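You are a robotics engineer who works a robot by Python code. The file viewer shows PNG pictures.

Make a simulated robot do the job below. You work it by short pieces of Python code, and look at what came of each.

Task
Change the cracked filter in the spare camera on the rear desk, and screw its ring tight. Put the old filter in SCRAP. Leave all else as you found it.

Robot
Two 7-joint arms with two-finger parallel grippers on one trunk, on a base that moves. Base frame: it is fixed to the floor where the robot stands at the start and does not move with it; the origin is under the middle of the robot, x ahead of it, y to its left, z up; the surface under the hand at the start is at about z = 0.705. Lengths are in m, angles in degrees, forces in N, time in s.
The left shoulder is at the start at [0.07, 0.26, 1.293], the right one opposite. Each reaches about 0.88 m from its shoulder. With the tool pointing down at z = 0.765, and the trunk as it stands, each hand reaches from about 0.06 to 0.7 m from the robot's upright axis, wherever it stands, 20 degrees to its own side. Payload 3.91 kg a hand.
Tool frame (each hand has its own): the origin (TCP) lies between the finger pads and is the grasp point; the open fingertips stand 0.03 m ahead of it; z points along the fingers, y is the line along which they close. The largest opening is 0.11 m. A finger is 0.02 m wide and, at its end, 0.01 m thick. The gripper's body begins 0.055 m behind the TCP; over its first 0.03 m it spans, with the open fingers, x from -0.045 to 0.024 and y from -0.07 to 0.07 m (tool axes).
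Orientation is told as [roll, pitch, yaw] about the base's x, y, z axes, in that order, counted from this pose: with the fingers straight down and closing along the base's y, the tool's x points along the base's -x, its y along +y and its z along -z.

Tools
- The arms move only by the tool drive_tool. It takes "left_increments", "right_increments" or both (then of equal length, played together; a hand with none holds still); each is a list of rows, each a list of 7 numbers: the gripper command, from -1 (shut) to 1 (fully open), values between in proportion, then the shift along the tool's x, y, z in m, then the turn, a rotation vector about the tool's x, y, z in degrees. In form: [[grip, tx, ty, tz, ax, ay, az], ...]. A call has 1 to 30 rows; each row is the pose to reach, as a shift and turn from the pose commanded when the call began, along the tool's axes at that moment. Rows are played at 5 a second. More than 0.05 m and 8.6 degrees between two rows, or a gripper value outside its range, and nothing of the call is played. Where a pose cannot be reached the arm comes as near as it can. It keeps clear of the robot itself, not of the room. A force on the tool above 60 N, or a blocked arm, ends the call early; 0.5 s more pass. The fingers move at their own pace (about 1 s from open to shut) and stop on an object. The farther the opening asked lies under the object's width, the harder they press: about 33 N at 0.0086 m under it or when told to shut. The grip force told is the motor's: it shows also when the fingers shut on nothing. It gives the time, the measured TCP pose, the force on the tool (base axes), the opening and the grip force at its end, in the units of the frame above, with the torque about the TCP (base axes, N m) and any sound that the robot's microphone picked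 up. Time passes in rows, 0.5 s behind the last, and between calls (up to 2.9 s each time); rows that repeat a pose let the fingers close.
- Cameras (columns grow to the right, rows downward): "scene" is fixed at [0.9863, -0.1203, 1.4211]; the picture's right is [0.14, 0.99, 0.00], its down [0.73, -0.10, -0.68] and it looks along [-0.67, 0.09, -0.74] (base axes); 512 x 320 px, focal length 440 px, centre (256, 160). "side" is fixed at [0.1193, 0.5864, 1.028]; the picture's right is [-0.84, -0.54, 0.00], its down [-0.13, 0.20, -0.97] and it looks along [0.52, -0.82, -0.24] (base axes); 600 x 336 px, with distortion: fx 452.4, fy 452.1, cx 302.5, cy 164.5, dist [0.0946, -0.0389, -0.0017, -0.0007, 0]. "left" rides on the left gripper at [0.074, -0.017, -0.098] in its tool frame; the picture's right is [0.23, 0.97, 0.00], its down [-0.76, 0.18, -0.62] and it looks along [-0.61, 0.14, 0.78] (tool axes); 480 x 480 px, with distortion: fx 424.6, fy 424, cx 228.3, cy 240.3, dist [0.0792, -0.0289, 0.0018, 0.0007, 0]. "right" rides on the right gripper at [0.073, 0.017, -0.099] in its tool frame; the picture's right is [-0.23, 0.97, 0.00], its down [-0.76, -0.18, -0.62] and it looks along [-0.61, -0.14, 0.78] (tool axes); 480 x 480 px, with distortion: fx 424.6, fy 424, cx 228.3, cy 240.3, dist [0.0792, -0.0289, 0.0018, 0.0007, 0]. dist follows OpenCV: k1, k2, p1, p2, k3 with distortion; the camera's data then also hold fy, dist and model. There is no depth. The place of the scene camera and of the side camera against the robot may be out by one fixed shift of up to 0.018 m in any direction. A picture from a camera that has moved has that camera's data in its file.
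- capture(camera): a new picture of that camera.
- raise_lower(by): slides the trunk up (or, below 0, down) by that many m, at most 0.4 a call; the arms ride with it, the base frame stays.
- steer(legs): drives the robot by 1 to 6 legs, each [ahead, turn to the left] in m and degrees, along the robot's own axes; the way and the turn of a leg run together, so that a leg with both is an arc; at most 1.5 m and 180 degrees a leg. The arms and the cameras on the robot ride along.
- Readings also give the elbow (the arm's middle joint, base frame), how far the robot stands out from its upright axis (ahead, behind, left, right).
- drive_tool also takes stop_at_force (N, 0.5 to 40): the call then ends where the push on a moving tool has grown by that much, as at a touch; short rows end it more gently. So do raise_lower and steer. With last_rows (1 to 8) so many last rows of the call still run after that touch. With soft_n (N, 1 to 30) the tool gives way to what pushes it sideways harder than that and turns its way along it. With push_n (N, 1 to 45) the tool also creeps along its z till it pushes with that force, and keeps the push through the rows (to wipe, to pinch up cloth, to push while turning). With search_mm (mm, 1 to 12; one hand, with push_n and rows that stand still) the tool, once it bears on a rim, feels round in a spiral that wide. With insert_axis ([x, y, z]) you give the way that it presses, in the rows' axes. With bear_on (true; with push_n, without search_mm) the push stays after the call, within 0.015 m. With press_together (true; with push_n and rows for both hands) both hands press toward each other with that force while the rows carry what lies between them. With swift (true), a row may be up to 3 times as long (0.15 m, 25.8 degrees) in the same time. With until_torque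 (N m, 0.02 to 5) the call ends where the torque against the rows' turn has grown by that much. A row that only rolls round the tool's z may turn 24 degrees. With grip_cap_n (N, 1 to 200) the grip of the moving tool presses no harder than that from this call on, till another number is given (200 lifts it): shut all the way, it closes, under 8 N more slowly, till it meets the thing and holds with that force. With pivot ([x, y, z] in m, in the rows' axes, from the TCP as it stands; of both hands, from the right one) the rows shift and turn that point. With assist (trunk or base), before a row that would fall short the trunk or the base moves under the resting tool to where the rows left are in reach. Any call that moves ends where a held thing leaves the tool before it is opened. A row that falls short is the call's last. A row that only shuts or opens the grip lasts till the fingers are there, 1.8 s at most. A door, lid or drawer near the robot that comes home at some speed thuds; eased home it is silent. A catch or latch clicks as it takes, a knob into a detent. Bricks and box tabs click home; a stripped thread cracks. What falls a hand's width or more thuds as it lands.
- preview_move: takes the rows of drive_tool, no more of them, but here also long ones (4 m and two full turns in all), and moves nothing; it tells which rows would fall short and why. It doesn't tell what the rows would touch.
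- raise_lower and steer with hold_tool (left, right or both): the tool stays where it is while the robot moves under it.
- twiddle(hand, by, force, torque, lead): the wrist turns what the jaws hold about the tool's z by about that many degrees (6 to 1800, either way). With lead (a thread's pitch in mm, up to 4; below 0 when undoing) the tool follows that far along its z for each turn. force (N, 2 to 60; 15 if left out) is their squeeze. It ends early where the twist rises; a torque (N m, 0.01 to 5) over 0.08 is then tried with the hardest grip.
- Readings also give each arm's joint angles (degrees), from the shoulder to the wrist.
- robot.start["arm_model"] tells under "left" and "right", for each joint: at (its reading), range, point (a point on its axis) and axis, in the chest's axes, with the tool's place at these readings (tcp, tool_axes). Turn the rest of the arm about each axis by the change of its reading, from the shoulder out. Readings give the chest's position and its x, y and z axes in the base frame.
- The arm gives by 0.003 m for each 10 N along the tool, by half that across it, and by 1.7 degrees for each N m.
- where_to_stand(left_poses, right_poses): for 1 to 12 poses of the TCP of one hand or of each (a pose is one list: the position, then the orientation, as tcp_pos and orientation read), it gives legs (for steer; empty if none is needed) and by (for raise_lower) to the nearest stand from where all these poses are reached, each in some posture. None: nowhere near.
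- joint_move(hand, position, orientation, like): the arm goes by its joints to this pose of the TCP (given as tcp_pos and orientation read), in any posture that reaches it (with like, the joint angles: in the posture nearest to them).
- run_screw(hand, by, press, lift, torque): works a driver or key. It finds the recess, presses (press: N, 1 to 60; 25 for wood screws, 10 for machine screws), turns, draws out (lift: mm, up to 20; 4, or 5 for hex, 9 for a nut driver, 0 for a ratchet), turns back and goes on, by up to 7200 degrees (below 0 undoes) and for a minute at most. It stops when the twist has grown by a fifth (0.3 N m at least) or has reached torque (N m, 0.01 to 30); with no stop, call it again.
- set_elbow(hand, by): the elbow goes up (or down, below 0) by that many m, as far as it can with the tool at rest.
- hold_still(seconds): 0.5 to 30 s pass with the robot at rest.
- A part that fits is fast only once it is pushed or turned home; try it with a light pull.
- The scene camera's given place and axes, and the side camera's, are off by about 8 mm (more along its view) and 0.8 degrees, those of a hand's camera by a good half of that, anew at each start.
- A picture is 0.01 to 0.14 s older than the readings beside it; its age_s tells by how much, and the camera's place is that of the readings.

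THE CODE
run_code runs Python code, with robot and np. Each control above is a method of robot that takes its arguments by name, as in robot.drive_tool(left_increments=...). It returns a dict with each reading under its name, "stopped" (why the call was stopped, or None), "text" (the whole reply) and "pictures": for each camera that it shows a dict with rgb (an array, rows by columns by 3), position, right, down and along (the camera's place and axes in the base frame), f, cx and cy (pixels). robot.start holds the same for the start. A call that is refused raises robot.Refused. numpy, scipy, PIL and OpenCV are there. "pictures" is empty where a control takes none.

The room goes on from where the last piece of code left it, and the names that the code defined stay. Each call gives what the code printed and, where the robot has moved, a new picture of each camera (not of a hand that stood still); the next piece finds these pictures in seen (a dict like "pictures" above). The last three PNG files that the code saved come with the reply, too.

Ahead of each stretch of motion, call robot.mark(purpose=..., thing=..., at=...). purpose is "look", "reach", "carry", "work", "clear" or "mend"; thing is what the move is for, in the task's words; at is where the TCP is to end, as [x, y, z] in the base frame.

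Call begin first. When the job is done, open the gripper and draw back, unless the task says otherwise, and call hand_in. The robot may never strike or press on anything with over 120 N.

Request:
begin()

```text
The code runs in /workdir/runs/start0.
time_s: 0.0
left_tcp_pos: [0.6224, 0.1102, 0.9214]
left_orientation: [0.0, 0.0, 0.0]
left_force: [-1.0, 0.1, -1.1]
left_wrist_torque: [0.02, -0.02, 0.01]
left_width: 0.11
left_finger_force: 0.1
left_joint angles: [40.3, -10.9, -7.9, 69.7, -8.5, -111.3, 20.9]
left_elbow: [0.3347, 0.183, 1.0319]
right_tcp_pos: [0.5669, -0.3004, 0.9457]
right_orientation: [0.0, -0.1, -0.1]
right_force: [0.0, -0.1, -0.1]
right_wrist_torque: [-0.02, -0.01, 0.01]
right_width: 0.1102
right_finger_force: 0.1
right_joint angles: [81.1, 35.2, -90.2, 81.8, -83.6, -6.4, 136.3]
right_elbow: [0.3917, -0.4513, 1.239]
trunk travel left (down, up): [-0.803, 0.137]
robot x, y, heading: [0.0024, -0.001, -0.0]
stands out: [0.673, 0.284, 0.327, 0.524]
chest position: [-0.0013, -0.0008, 1.2934]
chest axes: [[1.0, 0.0, -0.0002], [0.0, 1.0, 0.0001], [0.0002, -0.0001, 1.0]]
at 0 s; pictures: scene, right, left, side
```

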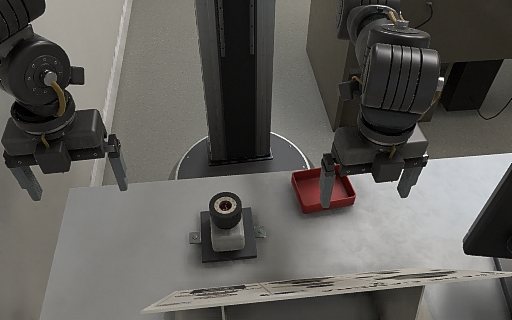

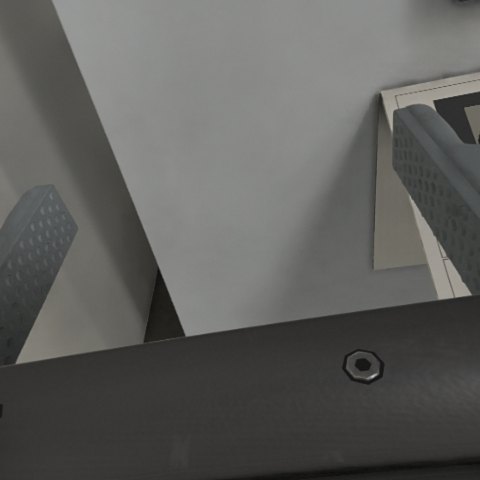

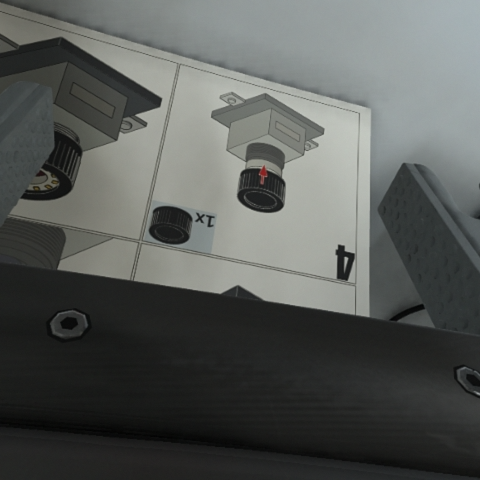

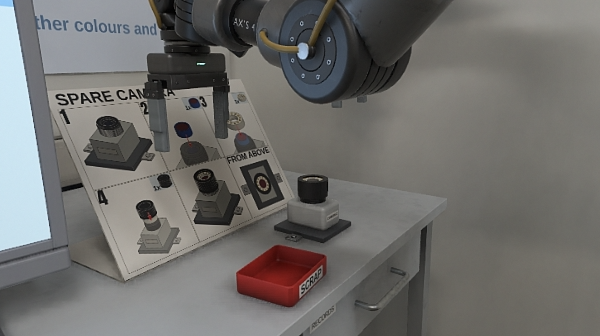

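```python
from PIL import Image
import cv2
print(robot.start.keys())
P=robot.start['pictures']
for k,v in P.items():
    print(k,{a:b for a,b in v.items() if a!='rgb'})
def sv(rgb,name,box=None,s=3):
    im=Image.fromarray(np.asarray(rgb).astype(np.uint8))
    if box: im=im.crop(box)
    im=im.resize((int(im.width*s),int(im.height*s)),Image.LANCZOS); im.save(name)
sv(P['side']['rgb'],'a.png',(40,70,360,310),4)
sv(P['scene']['rgb'],'b.png',None,2.5)
sv(P['side']['rgb'],'c.png',None,2.5)
print(robot.start['arm_model'])
```

```text
dict_keys(['stopped', 'text', 'time_s', 'left_tcp_pos', 'left_orientation', 'left_force', 'left_wrist_torque', 'left_width', 'left_finger_force', 'left_joint angles', 'left_elbow', 'right_tcp_pos', 'right_orientation', 'right_force', 'right_wrist_torque', 'right_width', 'right_finger_force', 'right_joint angles', 'right_elbow', 'trunk travel left (down, up)', 'robot x, y, heading', 'stands out', 'chest position', 'chest axes', 'pictures', 'arm_model'])
scene {'position': array([ 0.9863, -0.1203,  1.4211]), 'right': array([0.136 , 0.9907, 0.    ]), 'down': array([ 0.73  , -0.1002, -0.6761]), 'along': array([-0.6698,  0.0919, -0.7368]), 'f': 439.6, 'cx': 256.0, 'cy': 160.0, 'age_s': 0.038}
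right {'position': array([ 0.4938, -0.2818,  1.0438]), 'right': array([ 2.279e-01,  9.736e-01, -4.000e-04]), 'down': array([ 0.7622, -0.1782,  0.6223]), 'along': array([ 0.6059, -0.1421, -0.7827]), 'f': 424.6, 'cx': 228.3, 'cy': 240.3, 'fy': 424.0, 'dist': array([ 0.0792, -0.0289,  0.0018,  0.0007,  0.    ]), 'model': 'radial', 'age_s': 0.045}
left {'position': array([0.5473, 0.0931, 1.0208]), 'right': array([-2.277e-01,  9.737e-01, -3.000e-04]), 'down': array([0.7627, 0.1786, 0.6215]), 'along': array([ 0.6052,  0.1413, -0.7834]), 'f': 424.6, 'cx': 228.3, 'cy': 240.3, 'fy': 424.0, 'dist': array([ 0.0792, -0.0289,  0.0018,  0.0007,  0.    ]), 'model': 'radial', 'age_s': 0.022}
side {'position': array([0.1193, 0.5864, 1.028 ]), 'right': array([-0.8428, -0.5382,  0.    ]), 'down': array([-0.1281,  0.2006, -0.9713]), 'along': array([ 0.5228, -0.8186, -0.238 ]), 'f': 452.4, 'cx': 302.5, 'cy': 164.5, 'fy': 452.1, 'dist': array([ 0.0946, -0.0389, -0.0017, -0.0007,  0.    ]), 'model': 'radial', 'age_s': 0.075}
{'left': {'at': [40.29, -10.89, -7.91, 69.66, -8.45, -111.26, 20.95], 'range': [[-66.0, 170.0], [-23.0, 147.0], [-147.0, 147.0], [2.0, 144.0], [-84.0, 84.0], [-115.0, 115.0], [-172.0, 172.0]], 'point': [[0.0697, 0.188, 0.0001], [0.0697, 0.2603, 0.0001], [0.1418, 0.2389, -0.085], [0.333, 0.1846, -0.2628], [0.5555, 0.1359, -0.2084], [0.6229, 0.1101, -0.1802], [0.6229, 0.1101, -0.2352]], 'axis': [[0.0, -1.0, 0.0001], [0.7626, 0.0001, 0.6469], [-0.6352, 0.189, 0.7488], [-0.2259, -0.9727, 0.0539], [-0.3389, 0.1303, 0.9318], [-0.3577, -0.9338, 0.0005], [-0.0002, 0.0006, 1.0]], 'slides': [False, False, False, False, False, False, False], 'tcp': [0.623, 0.11, -0.3702], 'tool_axes': [[-1.0, 0.0002, -0.0002], [0.0002, 1.0, -0.0006], [0.0002, -0.0006, -1.0]]}, 'right': {'at': [81.05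, 35.25, -90.22, 81.83, -83.65, -6.44, 136.27], 'range': [[-66.0, 170.0], [-23.0, 147.0], [-147.0, 147.0], [2.0, 144.0], [-84.0, 84.0], [-115.0, 115.0], [-172.0, 172.0]], 'point': [[0.0697, -0.1876, 0.0001], [0.0697, -0.26, 0.0001], [0.1613, -0.3255, -0.0143], [0.3927, -0.453, -0.0507], [0.5724, -0.3058, -0.0799], [0.566, -0.2998, -0.1569], [0.566, -0.2998, -0.2119]], 'axis': [[0.0, -1.0, 0.0001], [-0.1553, -0.0001, -0.9879], [0.8068, -0.5771, -0.1268], [0.1575, 0.0032, 0.9875], [0.7176, -0.6873, -0.1122], [0.6916, 0.7223, -0.0006], [-0.0004, -0.0005, -1.0]], 'slides': [False, False, False, False, False, False, False], 'tcp': [0.566, -0.2999, -0.3469], 'tool_axes': [[-1.0, 0.0004, 0.0004], [0.0004, 1.0, -0.0005], [-0.0004, -0.0005, -1.0]]}}
at 0 s; pictures: a.png, b.png, c.png
```

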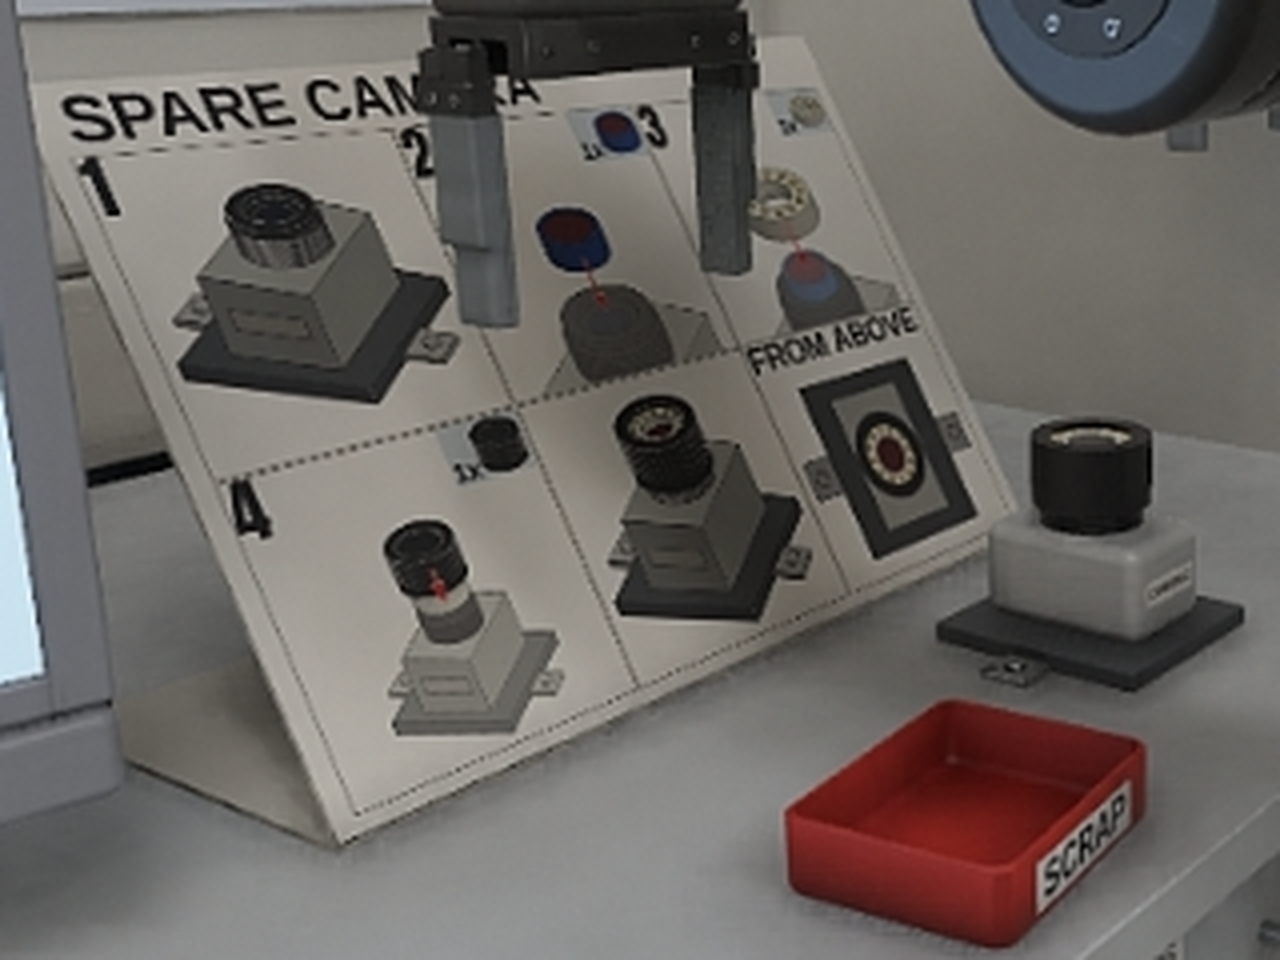

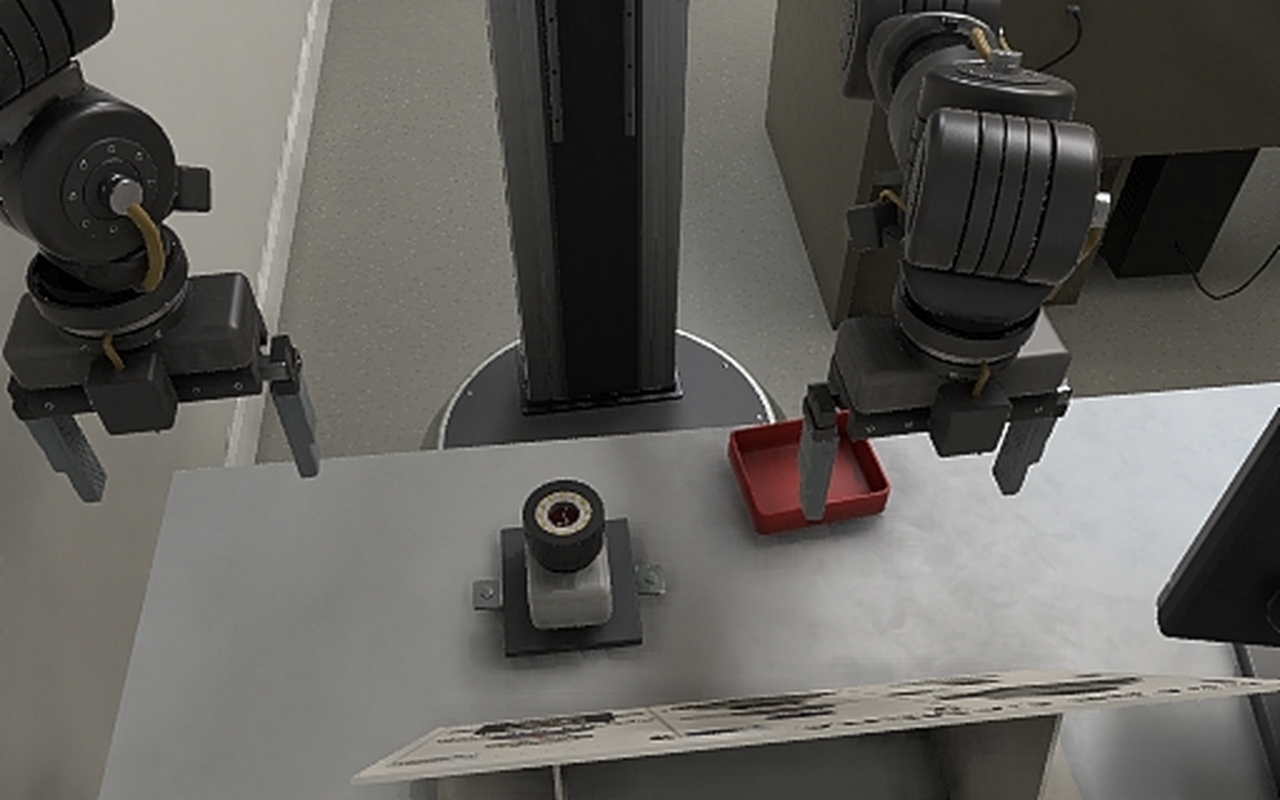

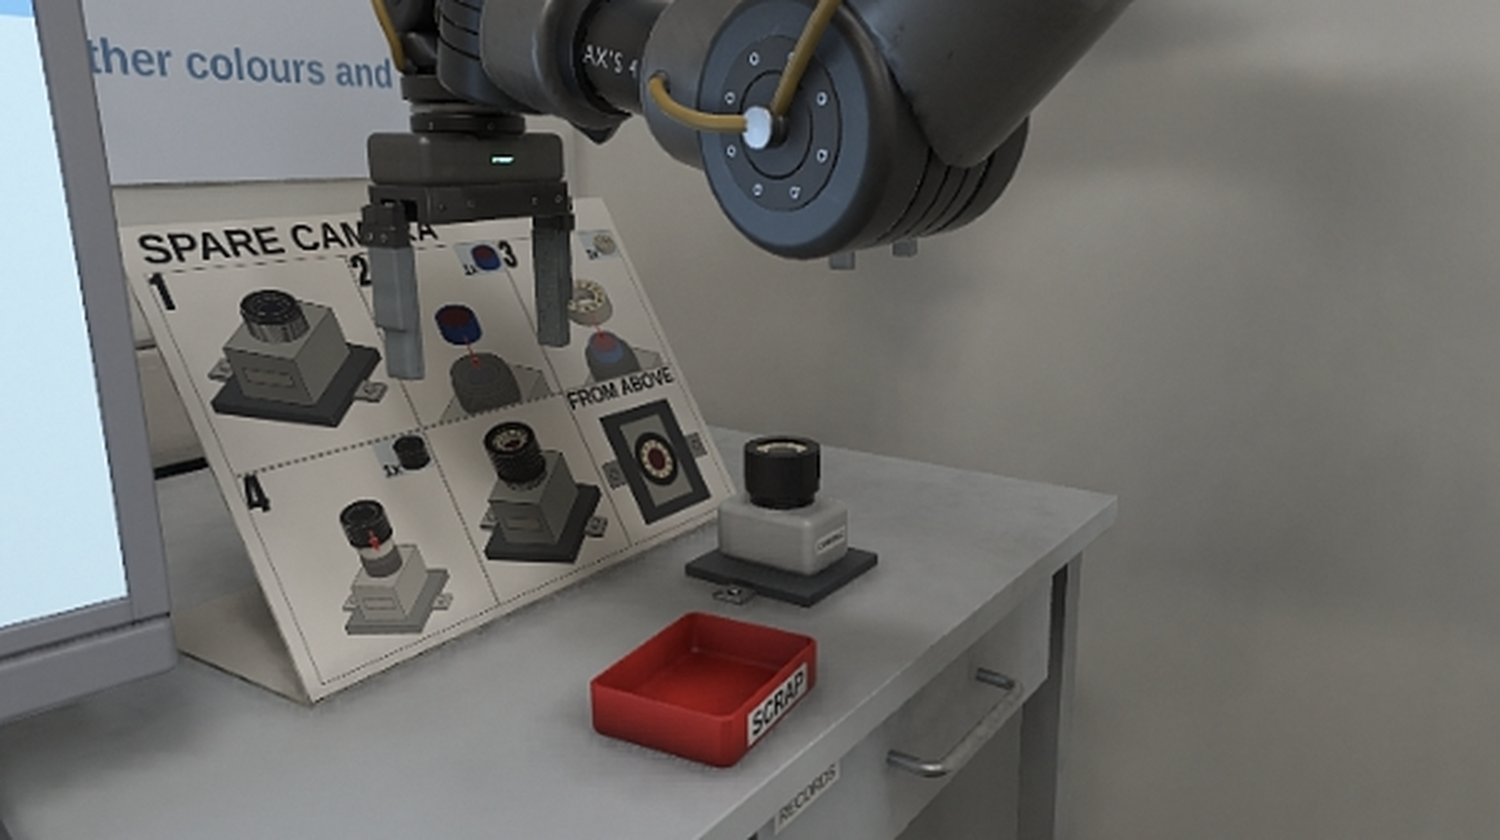

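```python
sv(np.rot90(P['left']['rgb'],2),'a.png',None,2.5)
sv(P['scene']['rgb'],'b.png',(170,170,290,280),9)
sv(P['side']['rgb'],'c.png',(220,160,460,336),6)
```

```text
at 0 s; pictures: a.png, b.png, c.png
```

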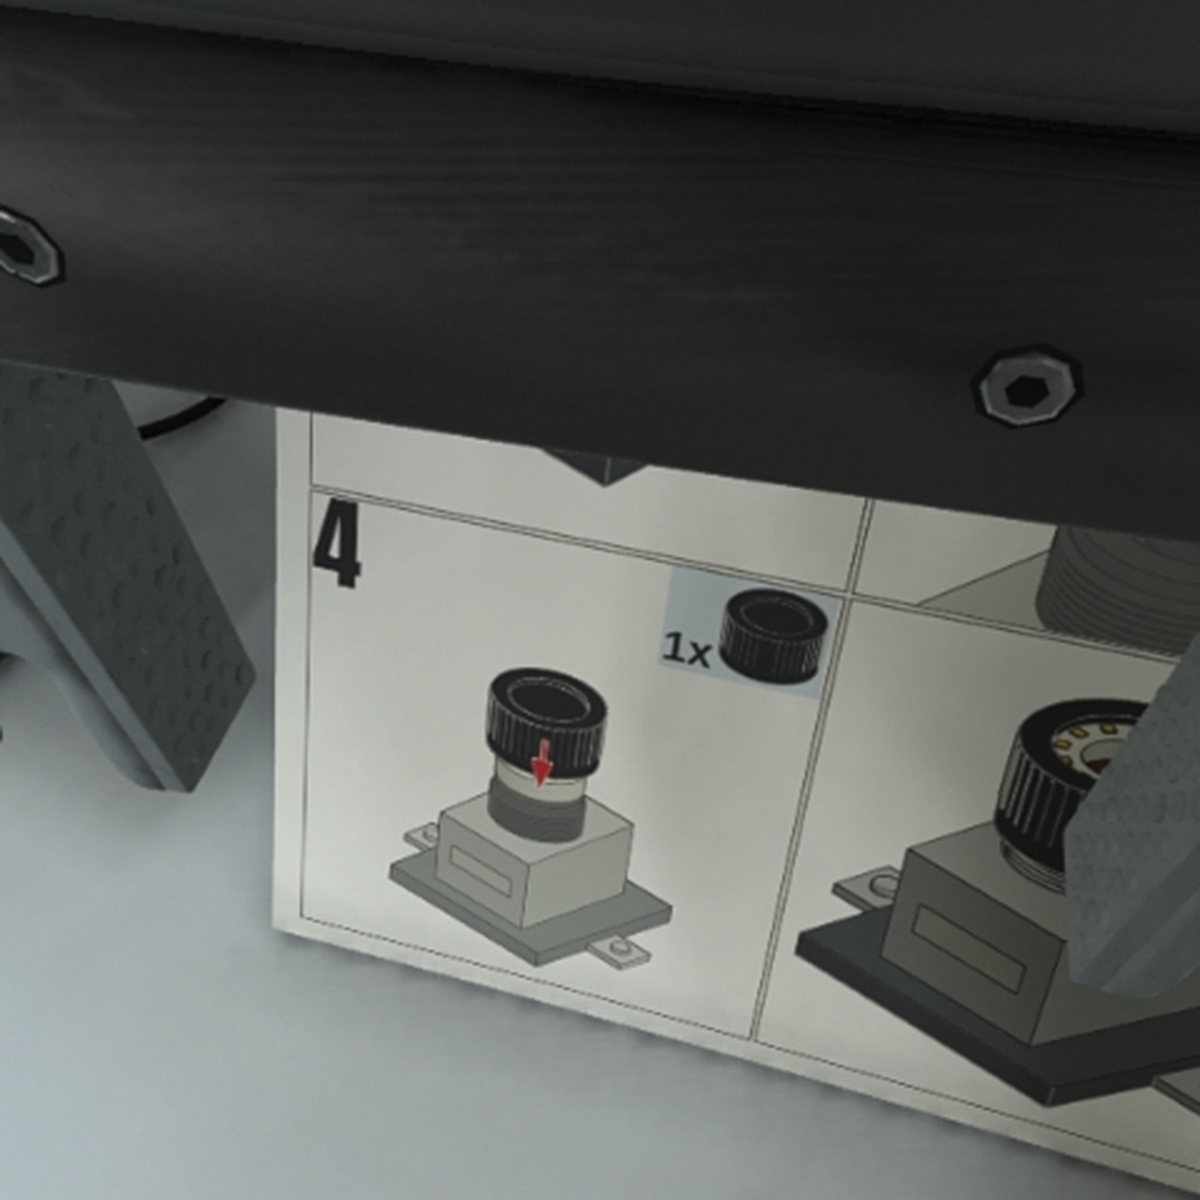

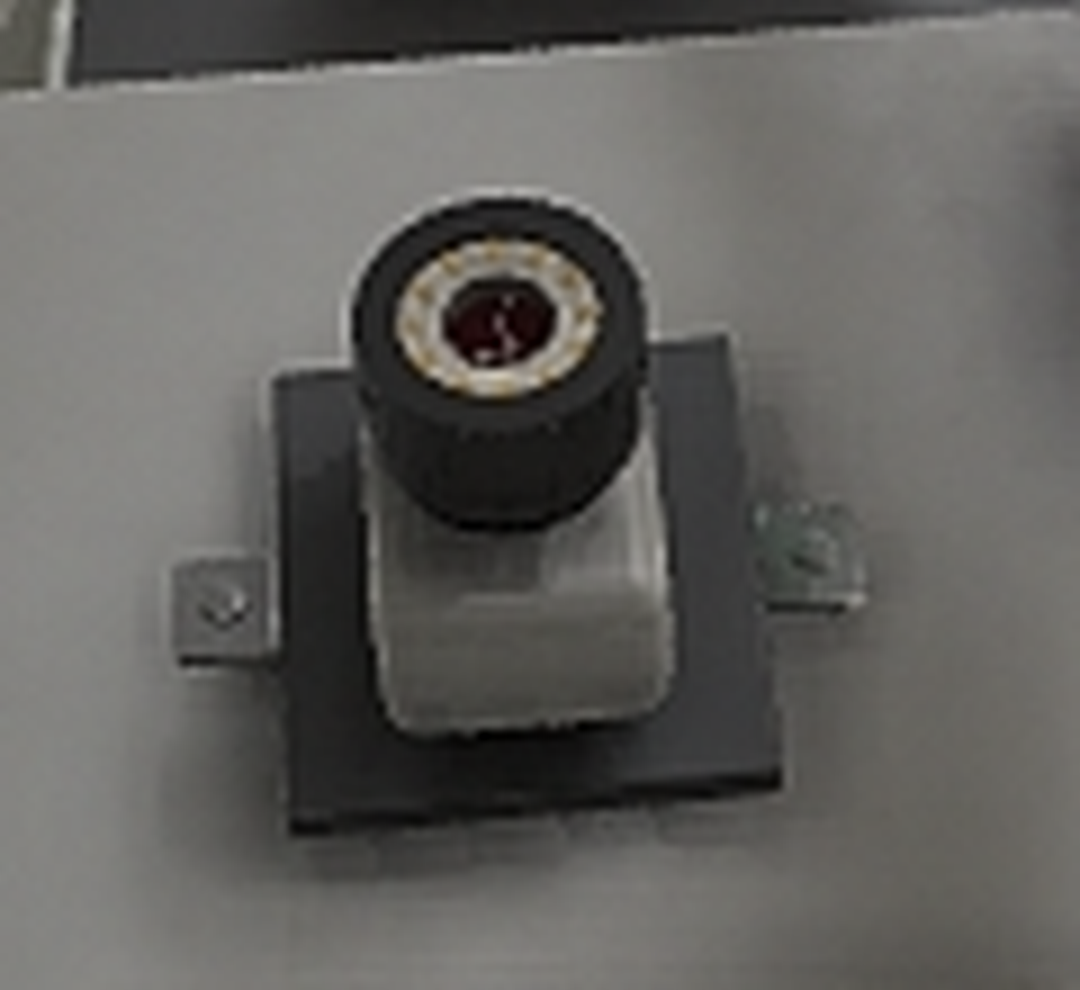

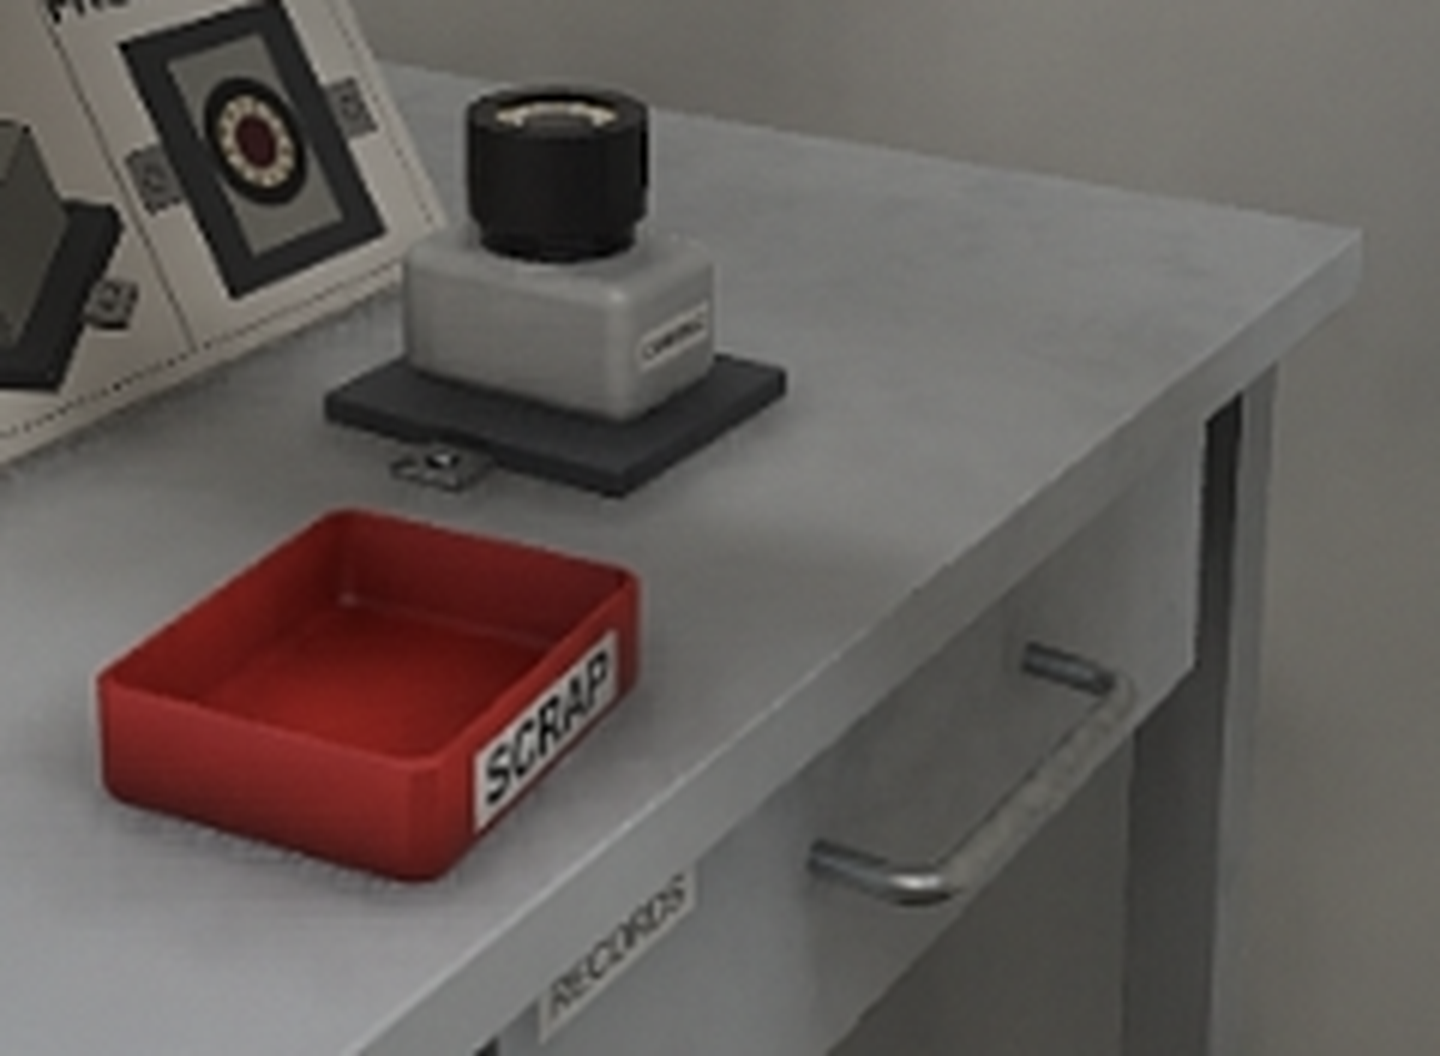

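```python
from scipy.spatial.transform import Rotation as Rot
np.set_printoptions(precision=4,suppress=True)
def ray(c,u,v):
    K=np.array([[c['f'],0,c['cx']],[0,c.get('fy',c['f']),c['cy']],[0,0,1.]])
    d=np.array(c.get('dist',np.zeros(5)),float)
    p=cv2.undistortPoints(np.array([[[u,v]]],float),K,d)[0,0]
    r=p[0]*np.array(c['right'])+p[1]*np.array(c['down'])+np.array(c['along'])
    return np.array(c['position'],float),r/np.linalg.norm(r)
def onp(c,u,v,val,ax=2):
    o,r=ray(c,u,v); return o+r*(val-o[ax])/r[ax]
def proj(c,X):
    X=np.atleast_2d(np.array(X,float))-c['position']
    Y=np.stack([X@c['right'],X@c['down'],X@c['along']],1)
    K=np.array([[c['f'],0,c['cx']],[0,c.get('fy',c['f']),c['cy']],[0,0,1.]])
    d=np.array(c.get('dist',np.zeros(5)),float)
    return cv2.projectPoints(Y,np.zeros(3),np.zeros(3),K,d)[0][:,0]
def tri(*obs):
    A=np.zeros((3,3));b=np.zeros(3);L=[]
    for c,u,v in obs:
        o,r=ray(c,u,v);M=np.eye(3)-np.outer(r,r);A+=M;b+=M@o;L.append((o,M))
    X=np.linalg.solve(A,b)
    return X,[round(float(np.linalg.norm(M@(X-o))),4) for o,M in L]
sc,sd=P['scene'],P['side']
S=lambda x,y:(sd,220+x/6,160+y/6)
C=lambda x,y:(sc,170+x/9,170+y/9)
print('ring top',tri(S(558,110),C(500,312)))
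print('plate near-left top',tri(S(622,470),C(728,338)))
print('plate near-right top',tri(S(787,370),C(277,378)))
print('plate far-left top',tri(S(326,398),C(782,770)))
print('tab screw',tri(S(442,460),C(812,550)))
print('desk corner',tri(S(1362,232),(sc,175/2.5,471/2.5)))
print('desk edge scene',onp(sc,70,188.4,.705),onp(sc,290,171,.705),onp(sc,510,153.6,.705))
print('desk edge side',onp(*S(1362,232),.705),onp(*S(630,825),.705),onp(*S(345,1056),.705))
print('tray',tri(S(640,572),(sc,729/2.5,430/2.5)),tri(S(335,510),(sc,757/2.5,518/2.5)),tri(S(98,682),(sc,889/2.5,490/2.5)))
for x in (.34,.35,.36,.37,.38,.39):
    print(x,onp(*S(815,855),x,0),onp(*S(1025,657),x,0),onp(*S(1195,665),x,0),onp(*S(1205,420),x,0),onp(*S(500,1042),x,0))
print('sheet',onp(sd,315/2.5,703/2.5,.705),tri((sd,603/2.5,197/2.5),(sc,353/2.5,778/2.5)))
for h in ('left','right'):
    t=np.array(robot.start[h+'_tcp_pos'])
    pts=[t+[0,s*.06,-.03] for s in (-1,1)]
    print(h,proj(sc,pts)*2.5,proj(sd,pts)*2.5)
```

```text
ring top (array([ 0.5322, -0.1067,  0.8075]), [0.0066, 0.0066])
plate near-left top (array([ 0.4792, -0.0563,  0.7188]), [0.0066, 0.0066])
plate near-right top (array([ 0.4761, -0.155 ,  0.7184]), [0.0062, 0.0062])
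plate far-left top (array([ 0.5856, -0.0584,  0.7173]), [0.0071, 0.0071])
tab screw (array([ 0.533 , -0.0446,  0.7138]), [0.0074, 0.0074])
desk corner (array([ 0.3713, -0.4218,  0.7096]), [0.0042, 0.0042])
desk edge scene [ 0.3622 -0.4265  0.705 ] [0.3773 0.0374 0.705 ] [0.3934 0.5355 0.705 ]
desk edge side [ 0.3752 -0.4254  0.705 ] [0.3939 0.0996 0.705 ] [0.3985 0.2036 0.705 ]
tray (array([0.4187, 0.0368, 0.7398]), [0.0084, 0.0084]) (array([0.5067, 0.0427, 0.737 ]), [0.0089, 0.0089]) (array([0.494 , 0.1512, 0.738 ]), [0.0089, 0.0089])
0.34 [0.34   0.1164 0.7232] [ 0.34   -0.0003  0.7188] [ 0.34   -0.1366  0.6587] [ 0.34   -0.1323  0.7358] [0.34   0.2392 0.7495]
0.35 [0.35   0.0951 0.7094] [ 0.35   -0.0268  0.7047] [ 0.35   -0.1693  0.642 ] [ 0.35   -0.1649  0.7226] [0.35   0.2234 0.7369]
0.36 [0.36   0.0738 0.6956] [ 0.36   -0.0534  0.6907] [ 0.36   -0.2021  0.6253] [ 0.36   -0.1975  0.7093] [0.36   0.2077 0.7243]
0.37 [0.37   0.0525 0.6818] [ 0.37   -0.08    0.6767] [ 0.37   -0.2349  0.6085] [ 0.37   -0.23    0.6961] [0.37   0.192  0.7117]
0.38 [0.38   0.0312 0.668 ] [ 0.38   -0.1066  0.6627] [ 0.38   -0.2676  0.5918] [ 0.38   -0.2626  0.6829] [0.38   0.1762 0.6991]
0.39 [0.39   0.0099 0.6542] [ 0.39   -0.1332  0.6487] [ 0.39   -0.3004  0.5751] [ 0.39   -0.2952  0.6696] [0.39   0.1605 0.6865]
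sheet [0.6612 0.2122 0.705 ] (array([ 0.7824, -0.2089,  0.975 ]), [0.0059, 0.0059])
left [[ 842.014   527.5428]
 [1036.3863  505.4141]] [[546.8647 350.4218]
 [397.2241 383.6963]]
right [[126.5543 503.7614]
 [338.7997 481.4048]] [[901.2178 259.8712]
 [838.1382 273.3383]]
at 0 s; pictures: none, as the robot has not moved
```

```python
from PIL import ImageDraw
def avg(cam,n=6):
    L=[robot.capture(camera=cam)['pictures'][cam] for _ in range(n)]
    c=dict(L[-1]); c['rgb']=np.mean([np.asarray(l['rgb'],float) for l in L],0).round().astype(np.uint8); return c
def crop(rgb,box,s,pts=None,gam=1.0,grid=10):
    a=(255*(np.asarray(rgb)/255.)**gam).astype(np.uint8)
    im=Image.fromarray(a).crop(box); im=im.resize((int(im.width*s),int(im.height*s)),Image.BICUBIC)
    d=ImageDraw.Draw(im)
    if grid:
        for u in range((box[0]//grid+1)*grid,box[2],grid):
            x=(u-box[0]+.5)*s; d.line([x,0,x,8],fill='yellow'); d.text((x+2,8),str(u),fill='yellow')
        for v in range((box[1]//grid+1)*grid,box[3],grid):
            y=(v-box[1]+.5)*s; d.line([0,y,8,y],fill='yellow'); d.text((10,y-4),str(v),fill='yellow')
    if pts is not None:
        for u,v in pts:
            x,y=(u-box[0]+.5)*s,(v-box[1]+.5)*s; d.ellipse([x-1.5,y-1.5,x+1.5,y+1.5],fill='lime')
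    return im
def tile(ims,name,cols=2):
    w=max(i.width for i in ims);h=max(i.height for i in ims);rows=(len(ims)+cols-1)//cols
    o=Image.new('RGB',(w*cols,h*rows))
    for k,i in enumerate(ims): o.paste(i,((k%cols)*w,(k//cols)*h))
    o.save(name)
r=robot.capture(camera='scene'); print(r['text'])
sc=avg('scene',4);sd=avg('side',4)
def tipc(h):
    t=np.array(robot.start[h+'_tcp_pos'])
    return [t+[a*.01,s*b,-.03] for s in (-1,1) for a in (-1,1) for b in (.055,.065)]
tile([crop(sc['rgb'],(15,160,145,215),9,proj(sc,tipc('right')),.7),crop(sc['rgb'],(305,165,435,220),9,proj(sc,tipc('left')),.7)],'a.png',1)
tile([crop(sd['rgb'],(135,110,245,165),10,proj(sd,tipc('left')),.7),crop(sd['rgb'],(300,80,410,135),10,proj(sd,tipc('right')),.7)],'b.png',1)
print(robot.capture(camera='scene').get('time_s'))
```

```text
taken
None
at 0 s; pictures: a.png, b.png
```

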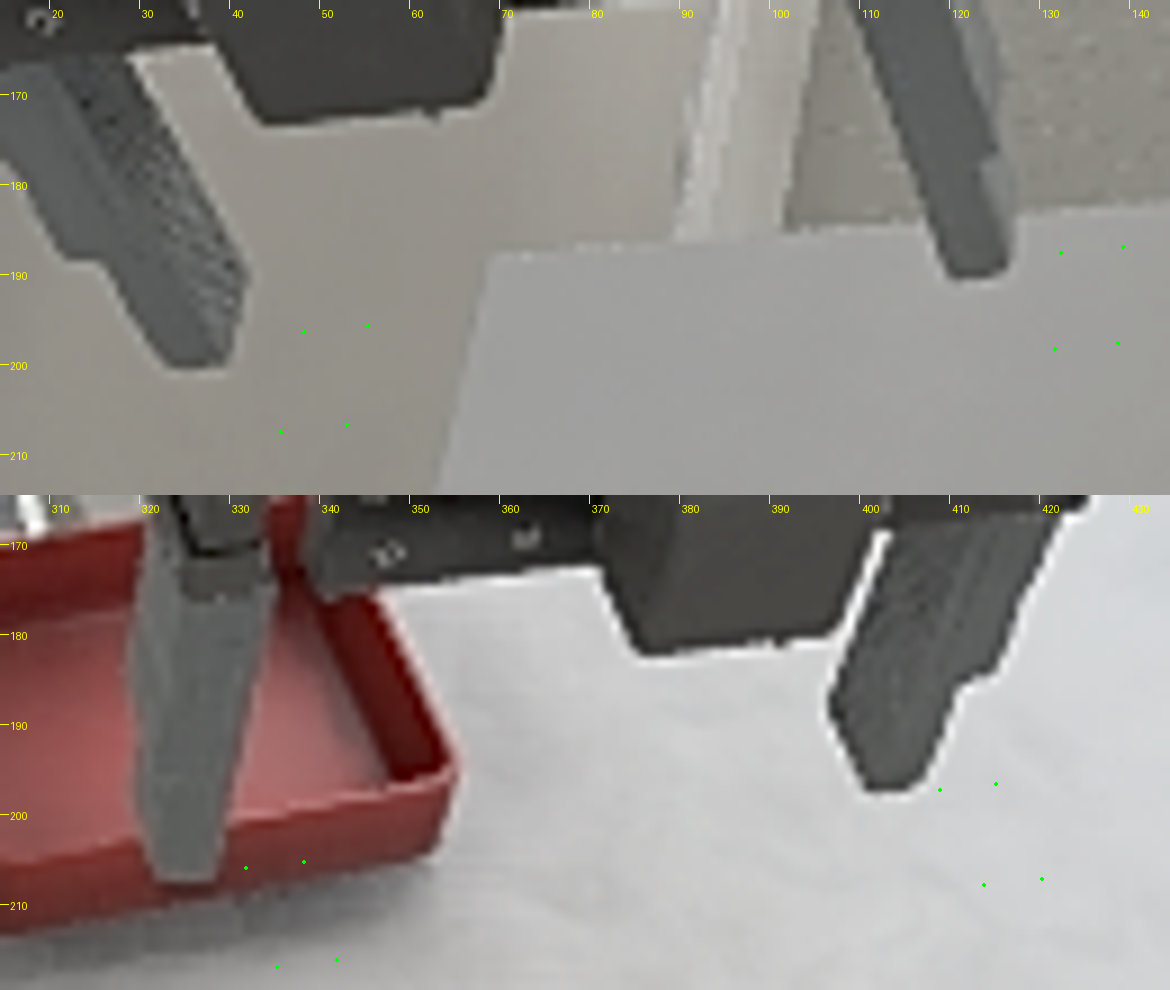

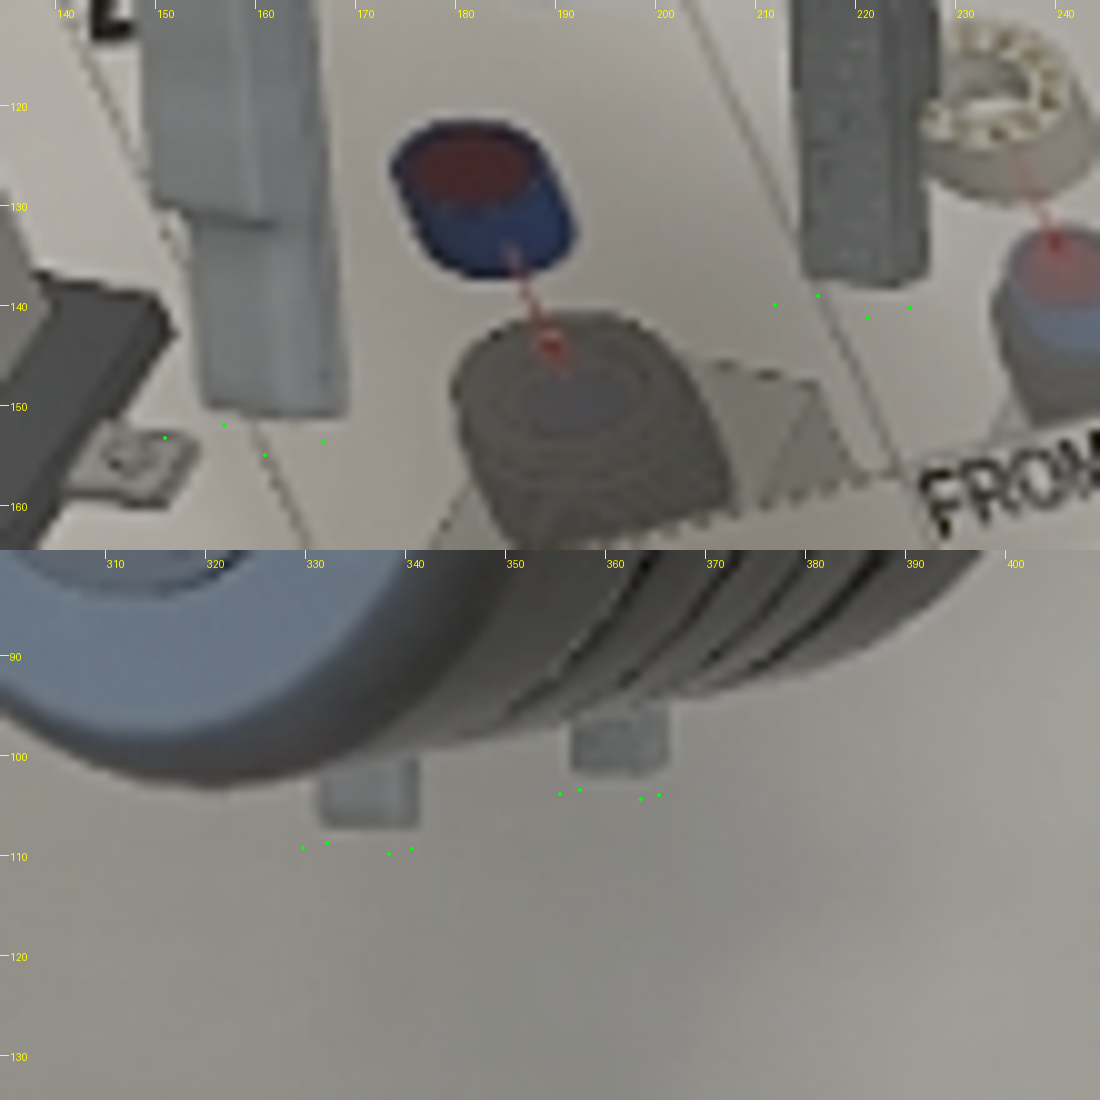

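```python
from scipy.optimize import least_squares
def adj(c,p,local=False):
    c=dict(c); M=np.stack([c['right'],c['down'],c['along']],1)
    u,_,vt=np.linalg.svd(M); M=u@vt
    c['position']=np.array(c['position'])+(M@p[:3] if local else p[:3])
    M=M@Rot.from_rotvec(p[3:6]).as_matrix()
    c['right'],c['down'],c['along']=M.T; return c
tl=np.array(robot.start['left_tcp_pos']);tr=np.array(robot.start['right_tcp_pos'])
known=[('scene',tr+[.01,-.06,-.03],(36.06,201.1)),('scene',tr+[.01,.06,-.03],(122.8,191.2)),
       ('scene',tl+[.01,-.06,-.03],(324.7,208.3)),('scene',tl+[.01,.06,-.03],(403.6,198.1))]
for X,o in ((tl+[0,.06,-.03],(3,-3)),(tl+[0,-.06,-.03],(2.4,-2.6)),(tr+[0,.06,-.03],(1.2,-2.3)),(tr+[0,-.06,-.03],(1,-2))):
    known.append(('side',X,proj(sd,X)[0]+o))
s_=lambda x,y:(220+x/6-.5,160+y/6-.5)
c_=lambda x,y:(170+x/9-.5,170+y/9-.5)
f_=lambda x,y:(x/2.5-.5,y/2.5-.5)
shared={'ring':(s_(558,110),c_(500,312),None),'pnl':(s_(622,470),c_(728,338),None),'pnr':(s_(787,370),c_(277,378),None),
 'pfl':(s_(326,398),c_(782,770),None),'pflb':(s_(326,420),c_(780,790),.705),'tab':(s_(442,460),c_(812,550),None),'corner':(s_(1362,232),(68.8,187.8),.705),
 'sheet':(f_(603,197),f_(353,778),None)}
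names=list(shared)
X0=np.array([tri((sd,*shared[n][0]),(sc,*shared[n][1]))[0] for n in names])
def res(p):
    cs={'scene':adj(sc,np.r_[p[:3]+p[12:15],p[3:6]]),'side':adj(sd,np.r_[p[6:9]+p[12:15],p[9:12]])}
    r=[p[:3]/.006,p[3:6]/.009,p[6:9]/.006,p[9:12]/.009,p[12:15]/.008]
    for k,X,uv in known: r.append((proj(cs[k],X)[0]-uv)/.5)
    for n,X in zip(names,p[15:].reshape(-1,3)):
        a,b,z=shared[n]; r+=[(proj(cs['side'],X)[0]-a)/.6,(proj(cs['scene'],X)[0]-b)/.6]
        if z: r.append([(X[2]-z)/.003])
    return np.concatenate(r)
o=least_squares(res,np.r_[np.zeros(15),X0.ravel()]);p=o.x
print(o.cost,p[:15]);print(dict(zip(names,p[15:].reshape(-1,3))))
PSC=np.r_[p[:3]+p[12:15],p[3:6]];PSD=np.r_[p[6:9]+p[12:15],p[9:12]]
SC,SD=adj(sc,PSC),adj(sd,PSD)
zt=.705
print('desk edge scene',onp(SC,68.8,187.8,zt),onp(SC,290,170.5,zt),onp(SC,510,153.1,zt))
print('desk edge side',onp(SD,*s_(1362,232),zt),onp(SD,*s_(630,825),zt),onp(SD,*s_(345,1056),zt))
print('tray',tri((SD,*s_(640,572)),(SC,*f_(729,430))),tri((SD,*s_(335,510)),(SC,*f_(757,518))),tri((SD,*s_(98,682)),(SC,*f_(889,490))))
for x in (.37,.38,.39,.40,.41):
    print(x,onp(SD,*s_(815,855),x,0),onp(SD,*s_(1025,657),x,0),onp(SD,*s_(1195,665),x,0),onp(SD,*s_(1205,420),x,0),onp(SD,*s_(500,1042),x,0))
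crop(sd['rgb'],(280,185,460,336),7,None,.6).save('a.png')
crop(sd['rgb'],(0,0,300,200),4,None,.8,0).save('b.png')
crop(sc['rgb'],(0,0,512,320),2.5,None,.6,0).save('c.png')
```

```text
5.944259054167547 [ 0.0056  0.0056 -0.001  -0.0015  0.0084  0.0085 -0.0025 -0.0017 -0.0012
  0.0009  0.0018  0.0042  0.0054  0.0069 -0.0039]
{'ring': array([ 0.5363, -0.0931,  0.8022]), 'pnl': array([ 0.4843, -0.0425,  0.7142]), 'pnr': array([ 0.4804, -0.1407,  0.7138]), 'pfl': array([ 0.5916, -0.0463,  0.7129]), 'pflb': array([ 0.5919, -0.0467,  0.7054]), 'tab': array([ 0.5387, -0.0318,  0.7093]), 'corner': array([ 0.374 , -0.4066,  0.705 ]), 'sheet': array([ 0.7869, -0.1986,  0.9695])}
desk edge scene [ 0.3739 -0.4066  0.705 ] [0.3948 0.0563 0.705 ] [0.4166 0.5508 0.705 ]
desk edge side [ 0.3741 -0.4066  0.705 ] [0.3938 0.1108 0.705 ] [0.3985 0.2134 0.705 ]
tray (array([0.4242, 0.0514, 0.7352]), [0.0008, 0.0008]) (array([0.5131, 0.0555, 0.7325]), [0.001, 0.001]) (array([0.5019, 0.1632, 0.7335]), [0.0004, 0.0004])
0.37 [0.37   0.0647 0.6822] [ 0.37   -0.0666  0.6768] [ 0.37   -0.2195  0.6094] [ 0.37   -0.2159  0.6955] [0.37   0.2025 0.7119]
0.38 [0.38   0.0435 0.6685] [ 0.38   -0.0931  0.6629] [ 0.38   -0.2523  0.5927] [ 0.38   -0.2485  0.6822] [0.38   0.1868 0.6994]
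0.39 [0.39   0.0222 0.6547] [ 0.39   -0.1197  0.6489] [ 0.39  -0.285  0.576] [ 0.39   -0.2811  0.669 ] [0.39   0.1711 0.6868]
0.4 [0.4    0.0009 0.641 ] [ 0.4    -0.1462  0.6349] [ 0.4    -0.3177  0.5593] [ 0.4    -0.3137  0.6558] [0.4    0.1554 0.6743]
0.41 [ 0.41   -0.0203  0.6272] [ 0.41   -0.1728  0.621 ] [ 0.41   -0.3505  0.5426] [ 0.41   -0.3462  0.6426] [0.41   0.1397 0.6617]
at 0 s; pictures: a.png, b.png, c.png
```

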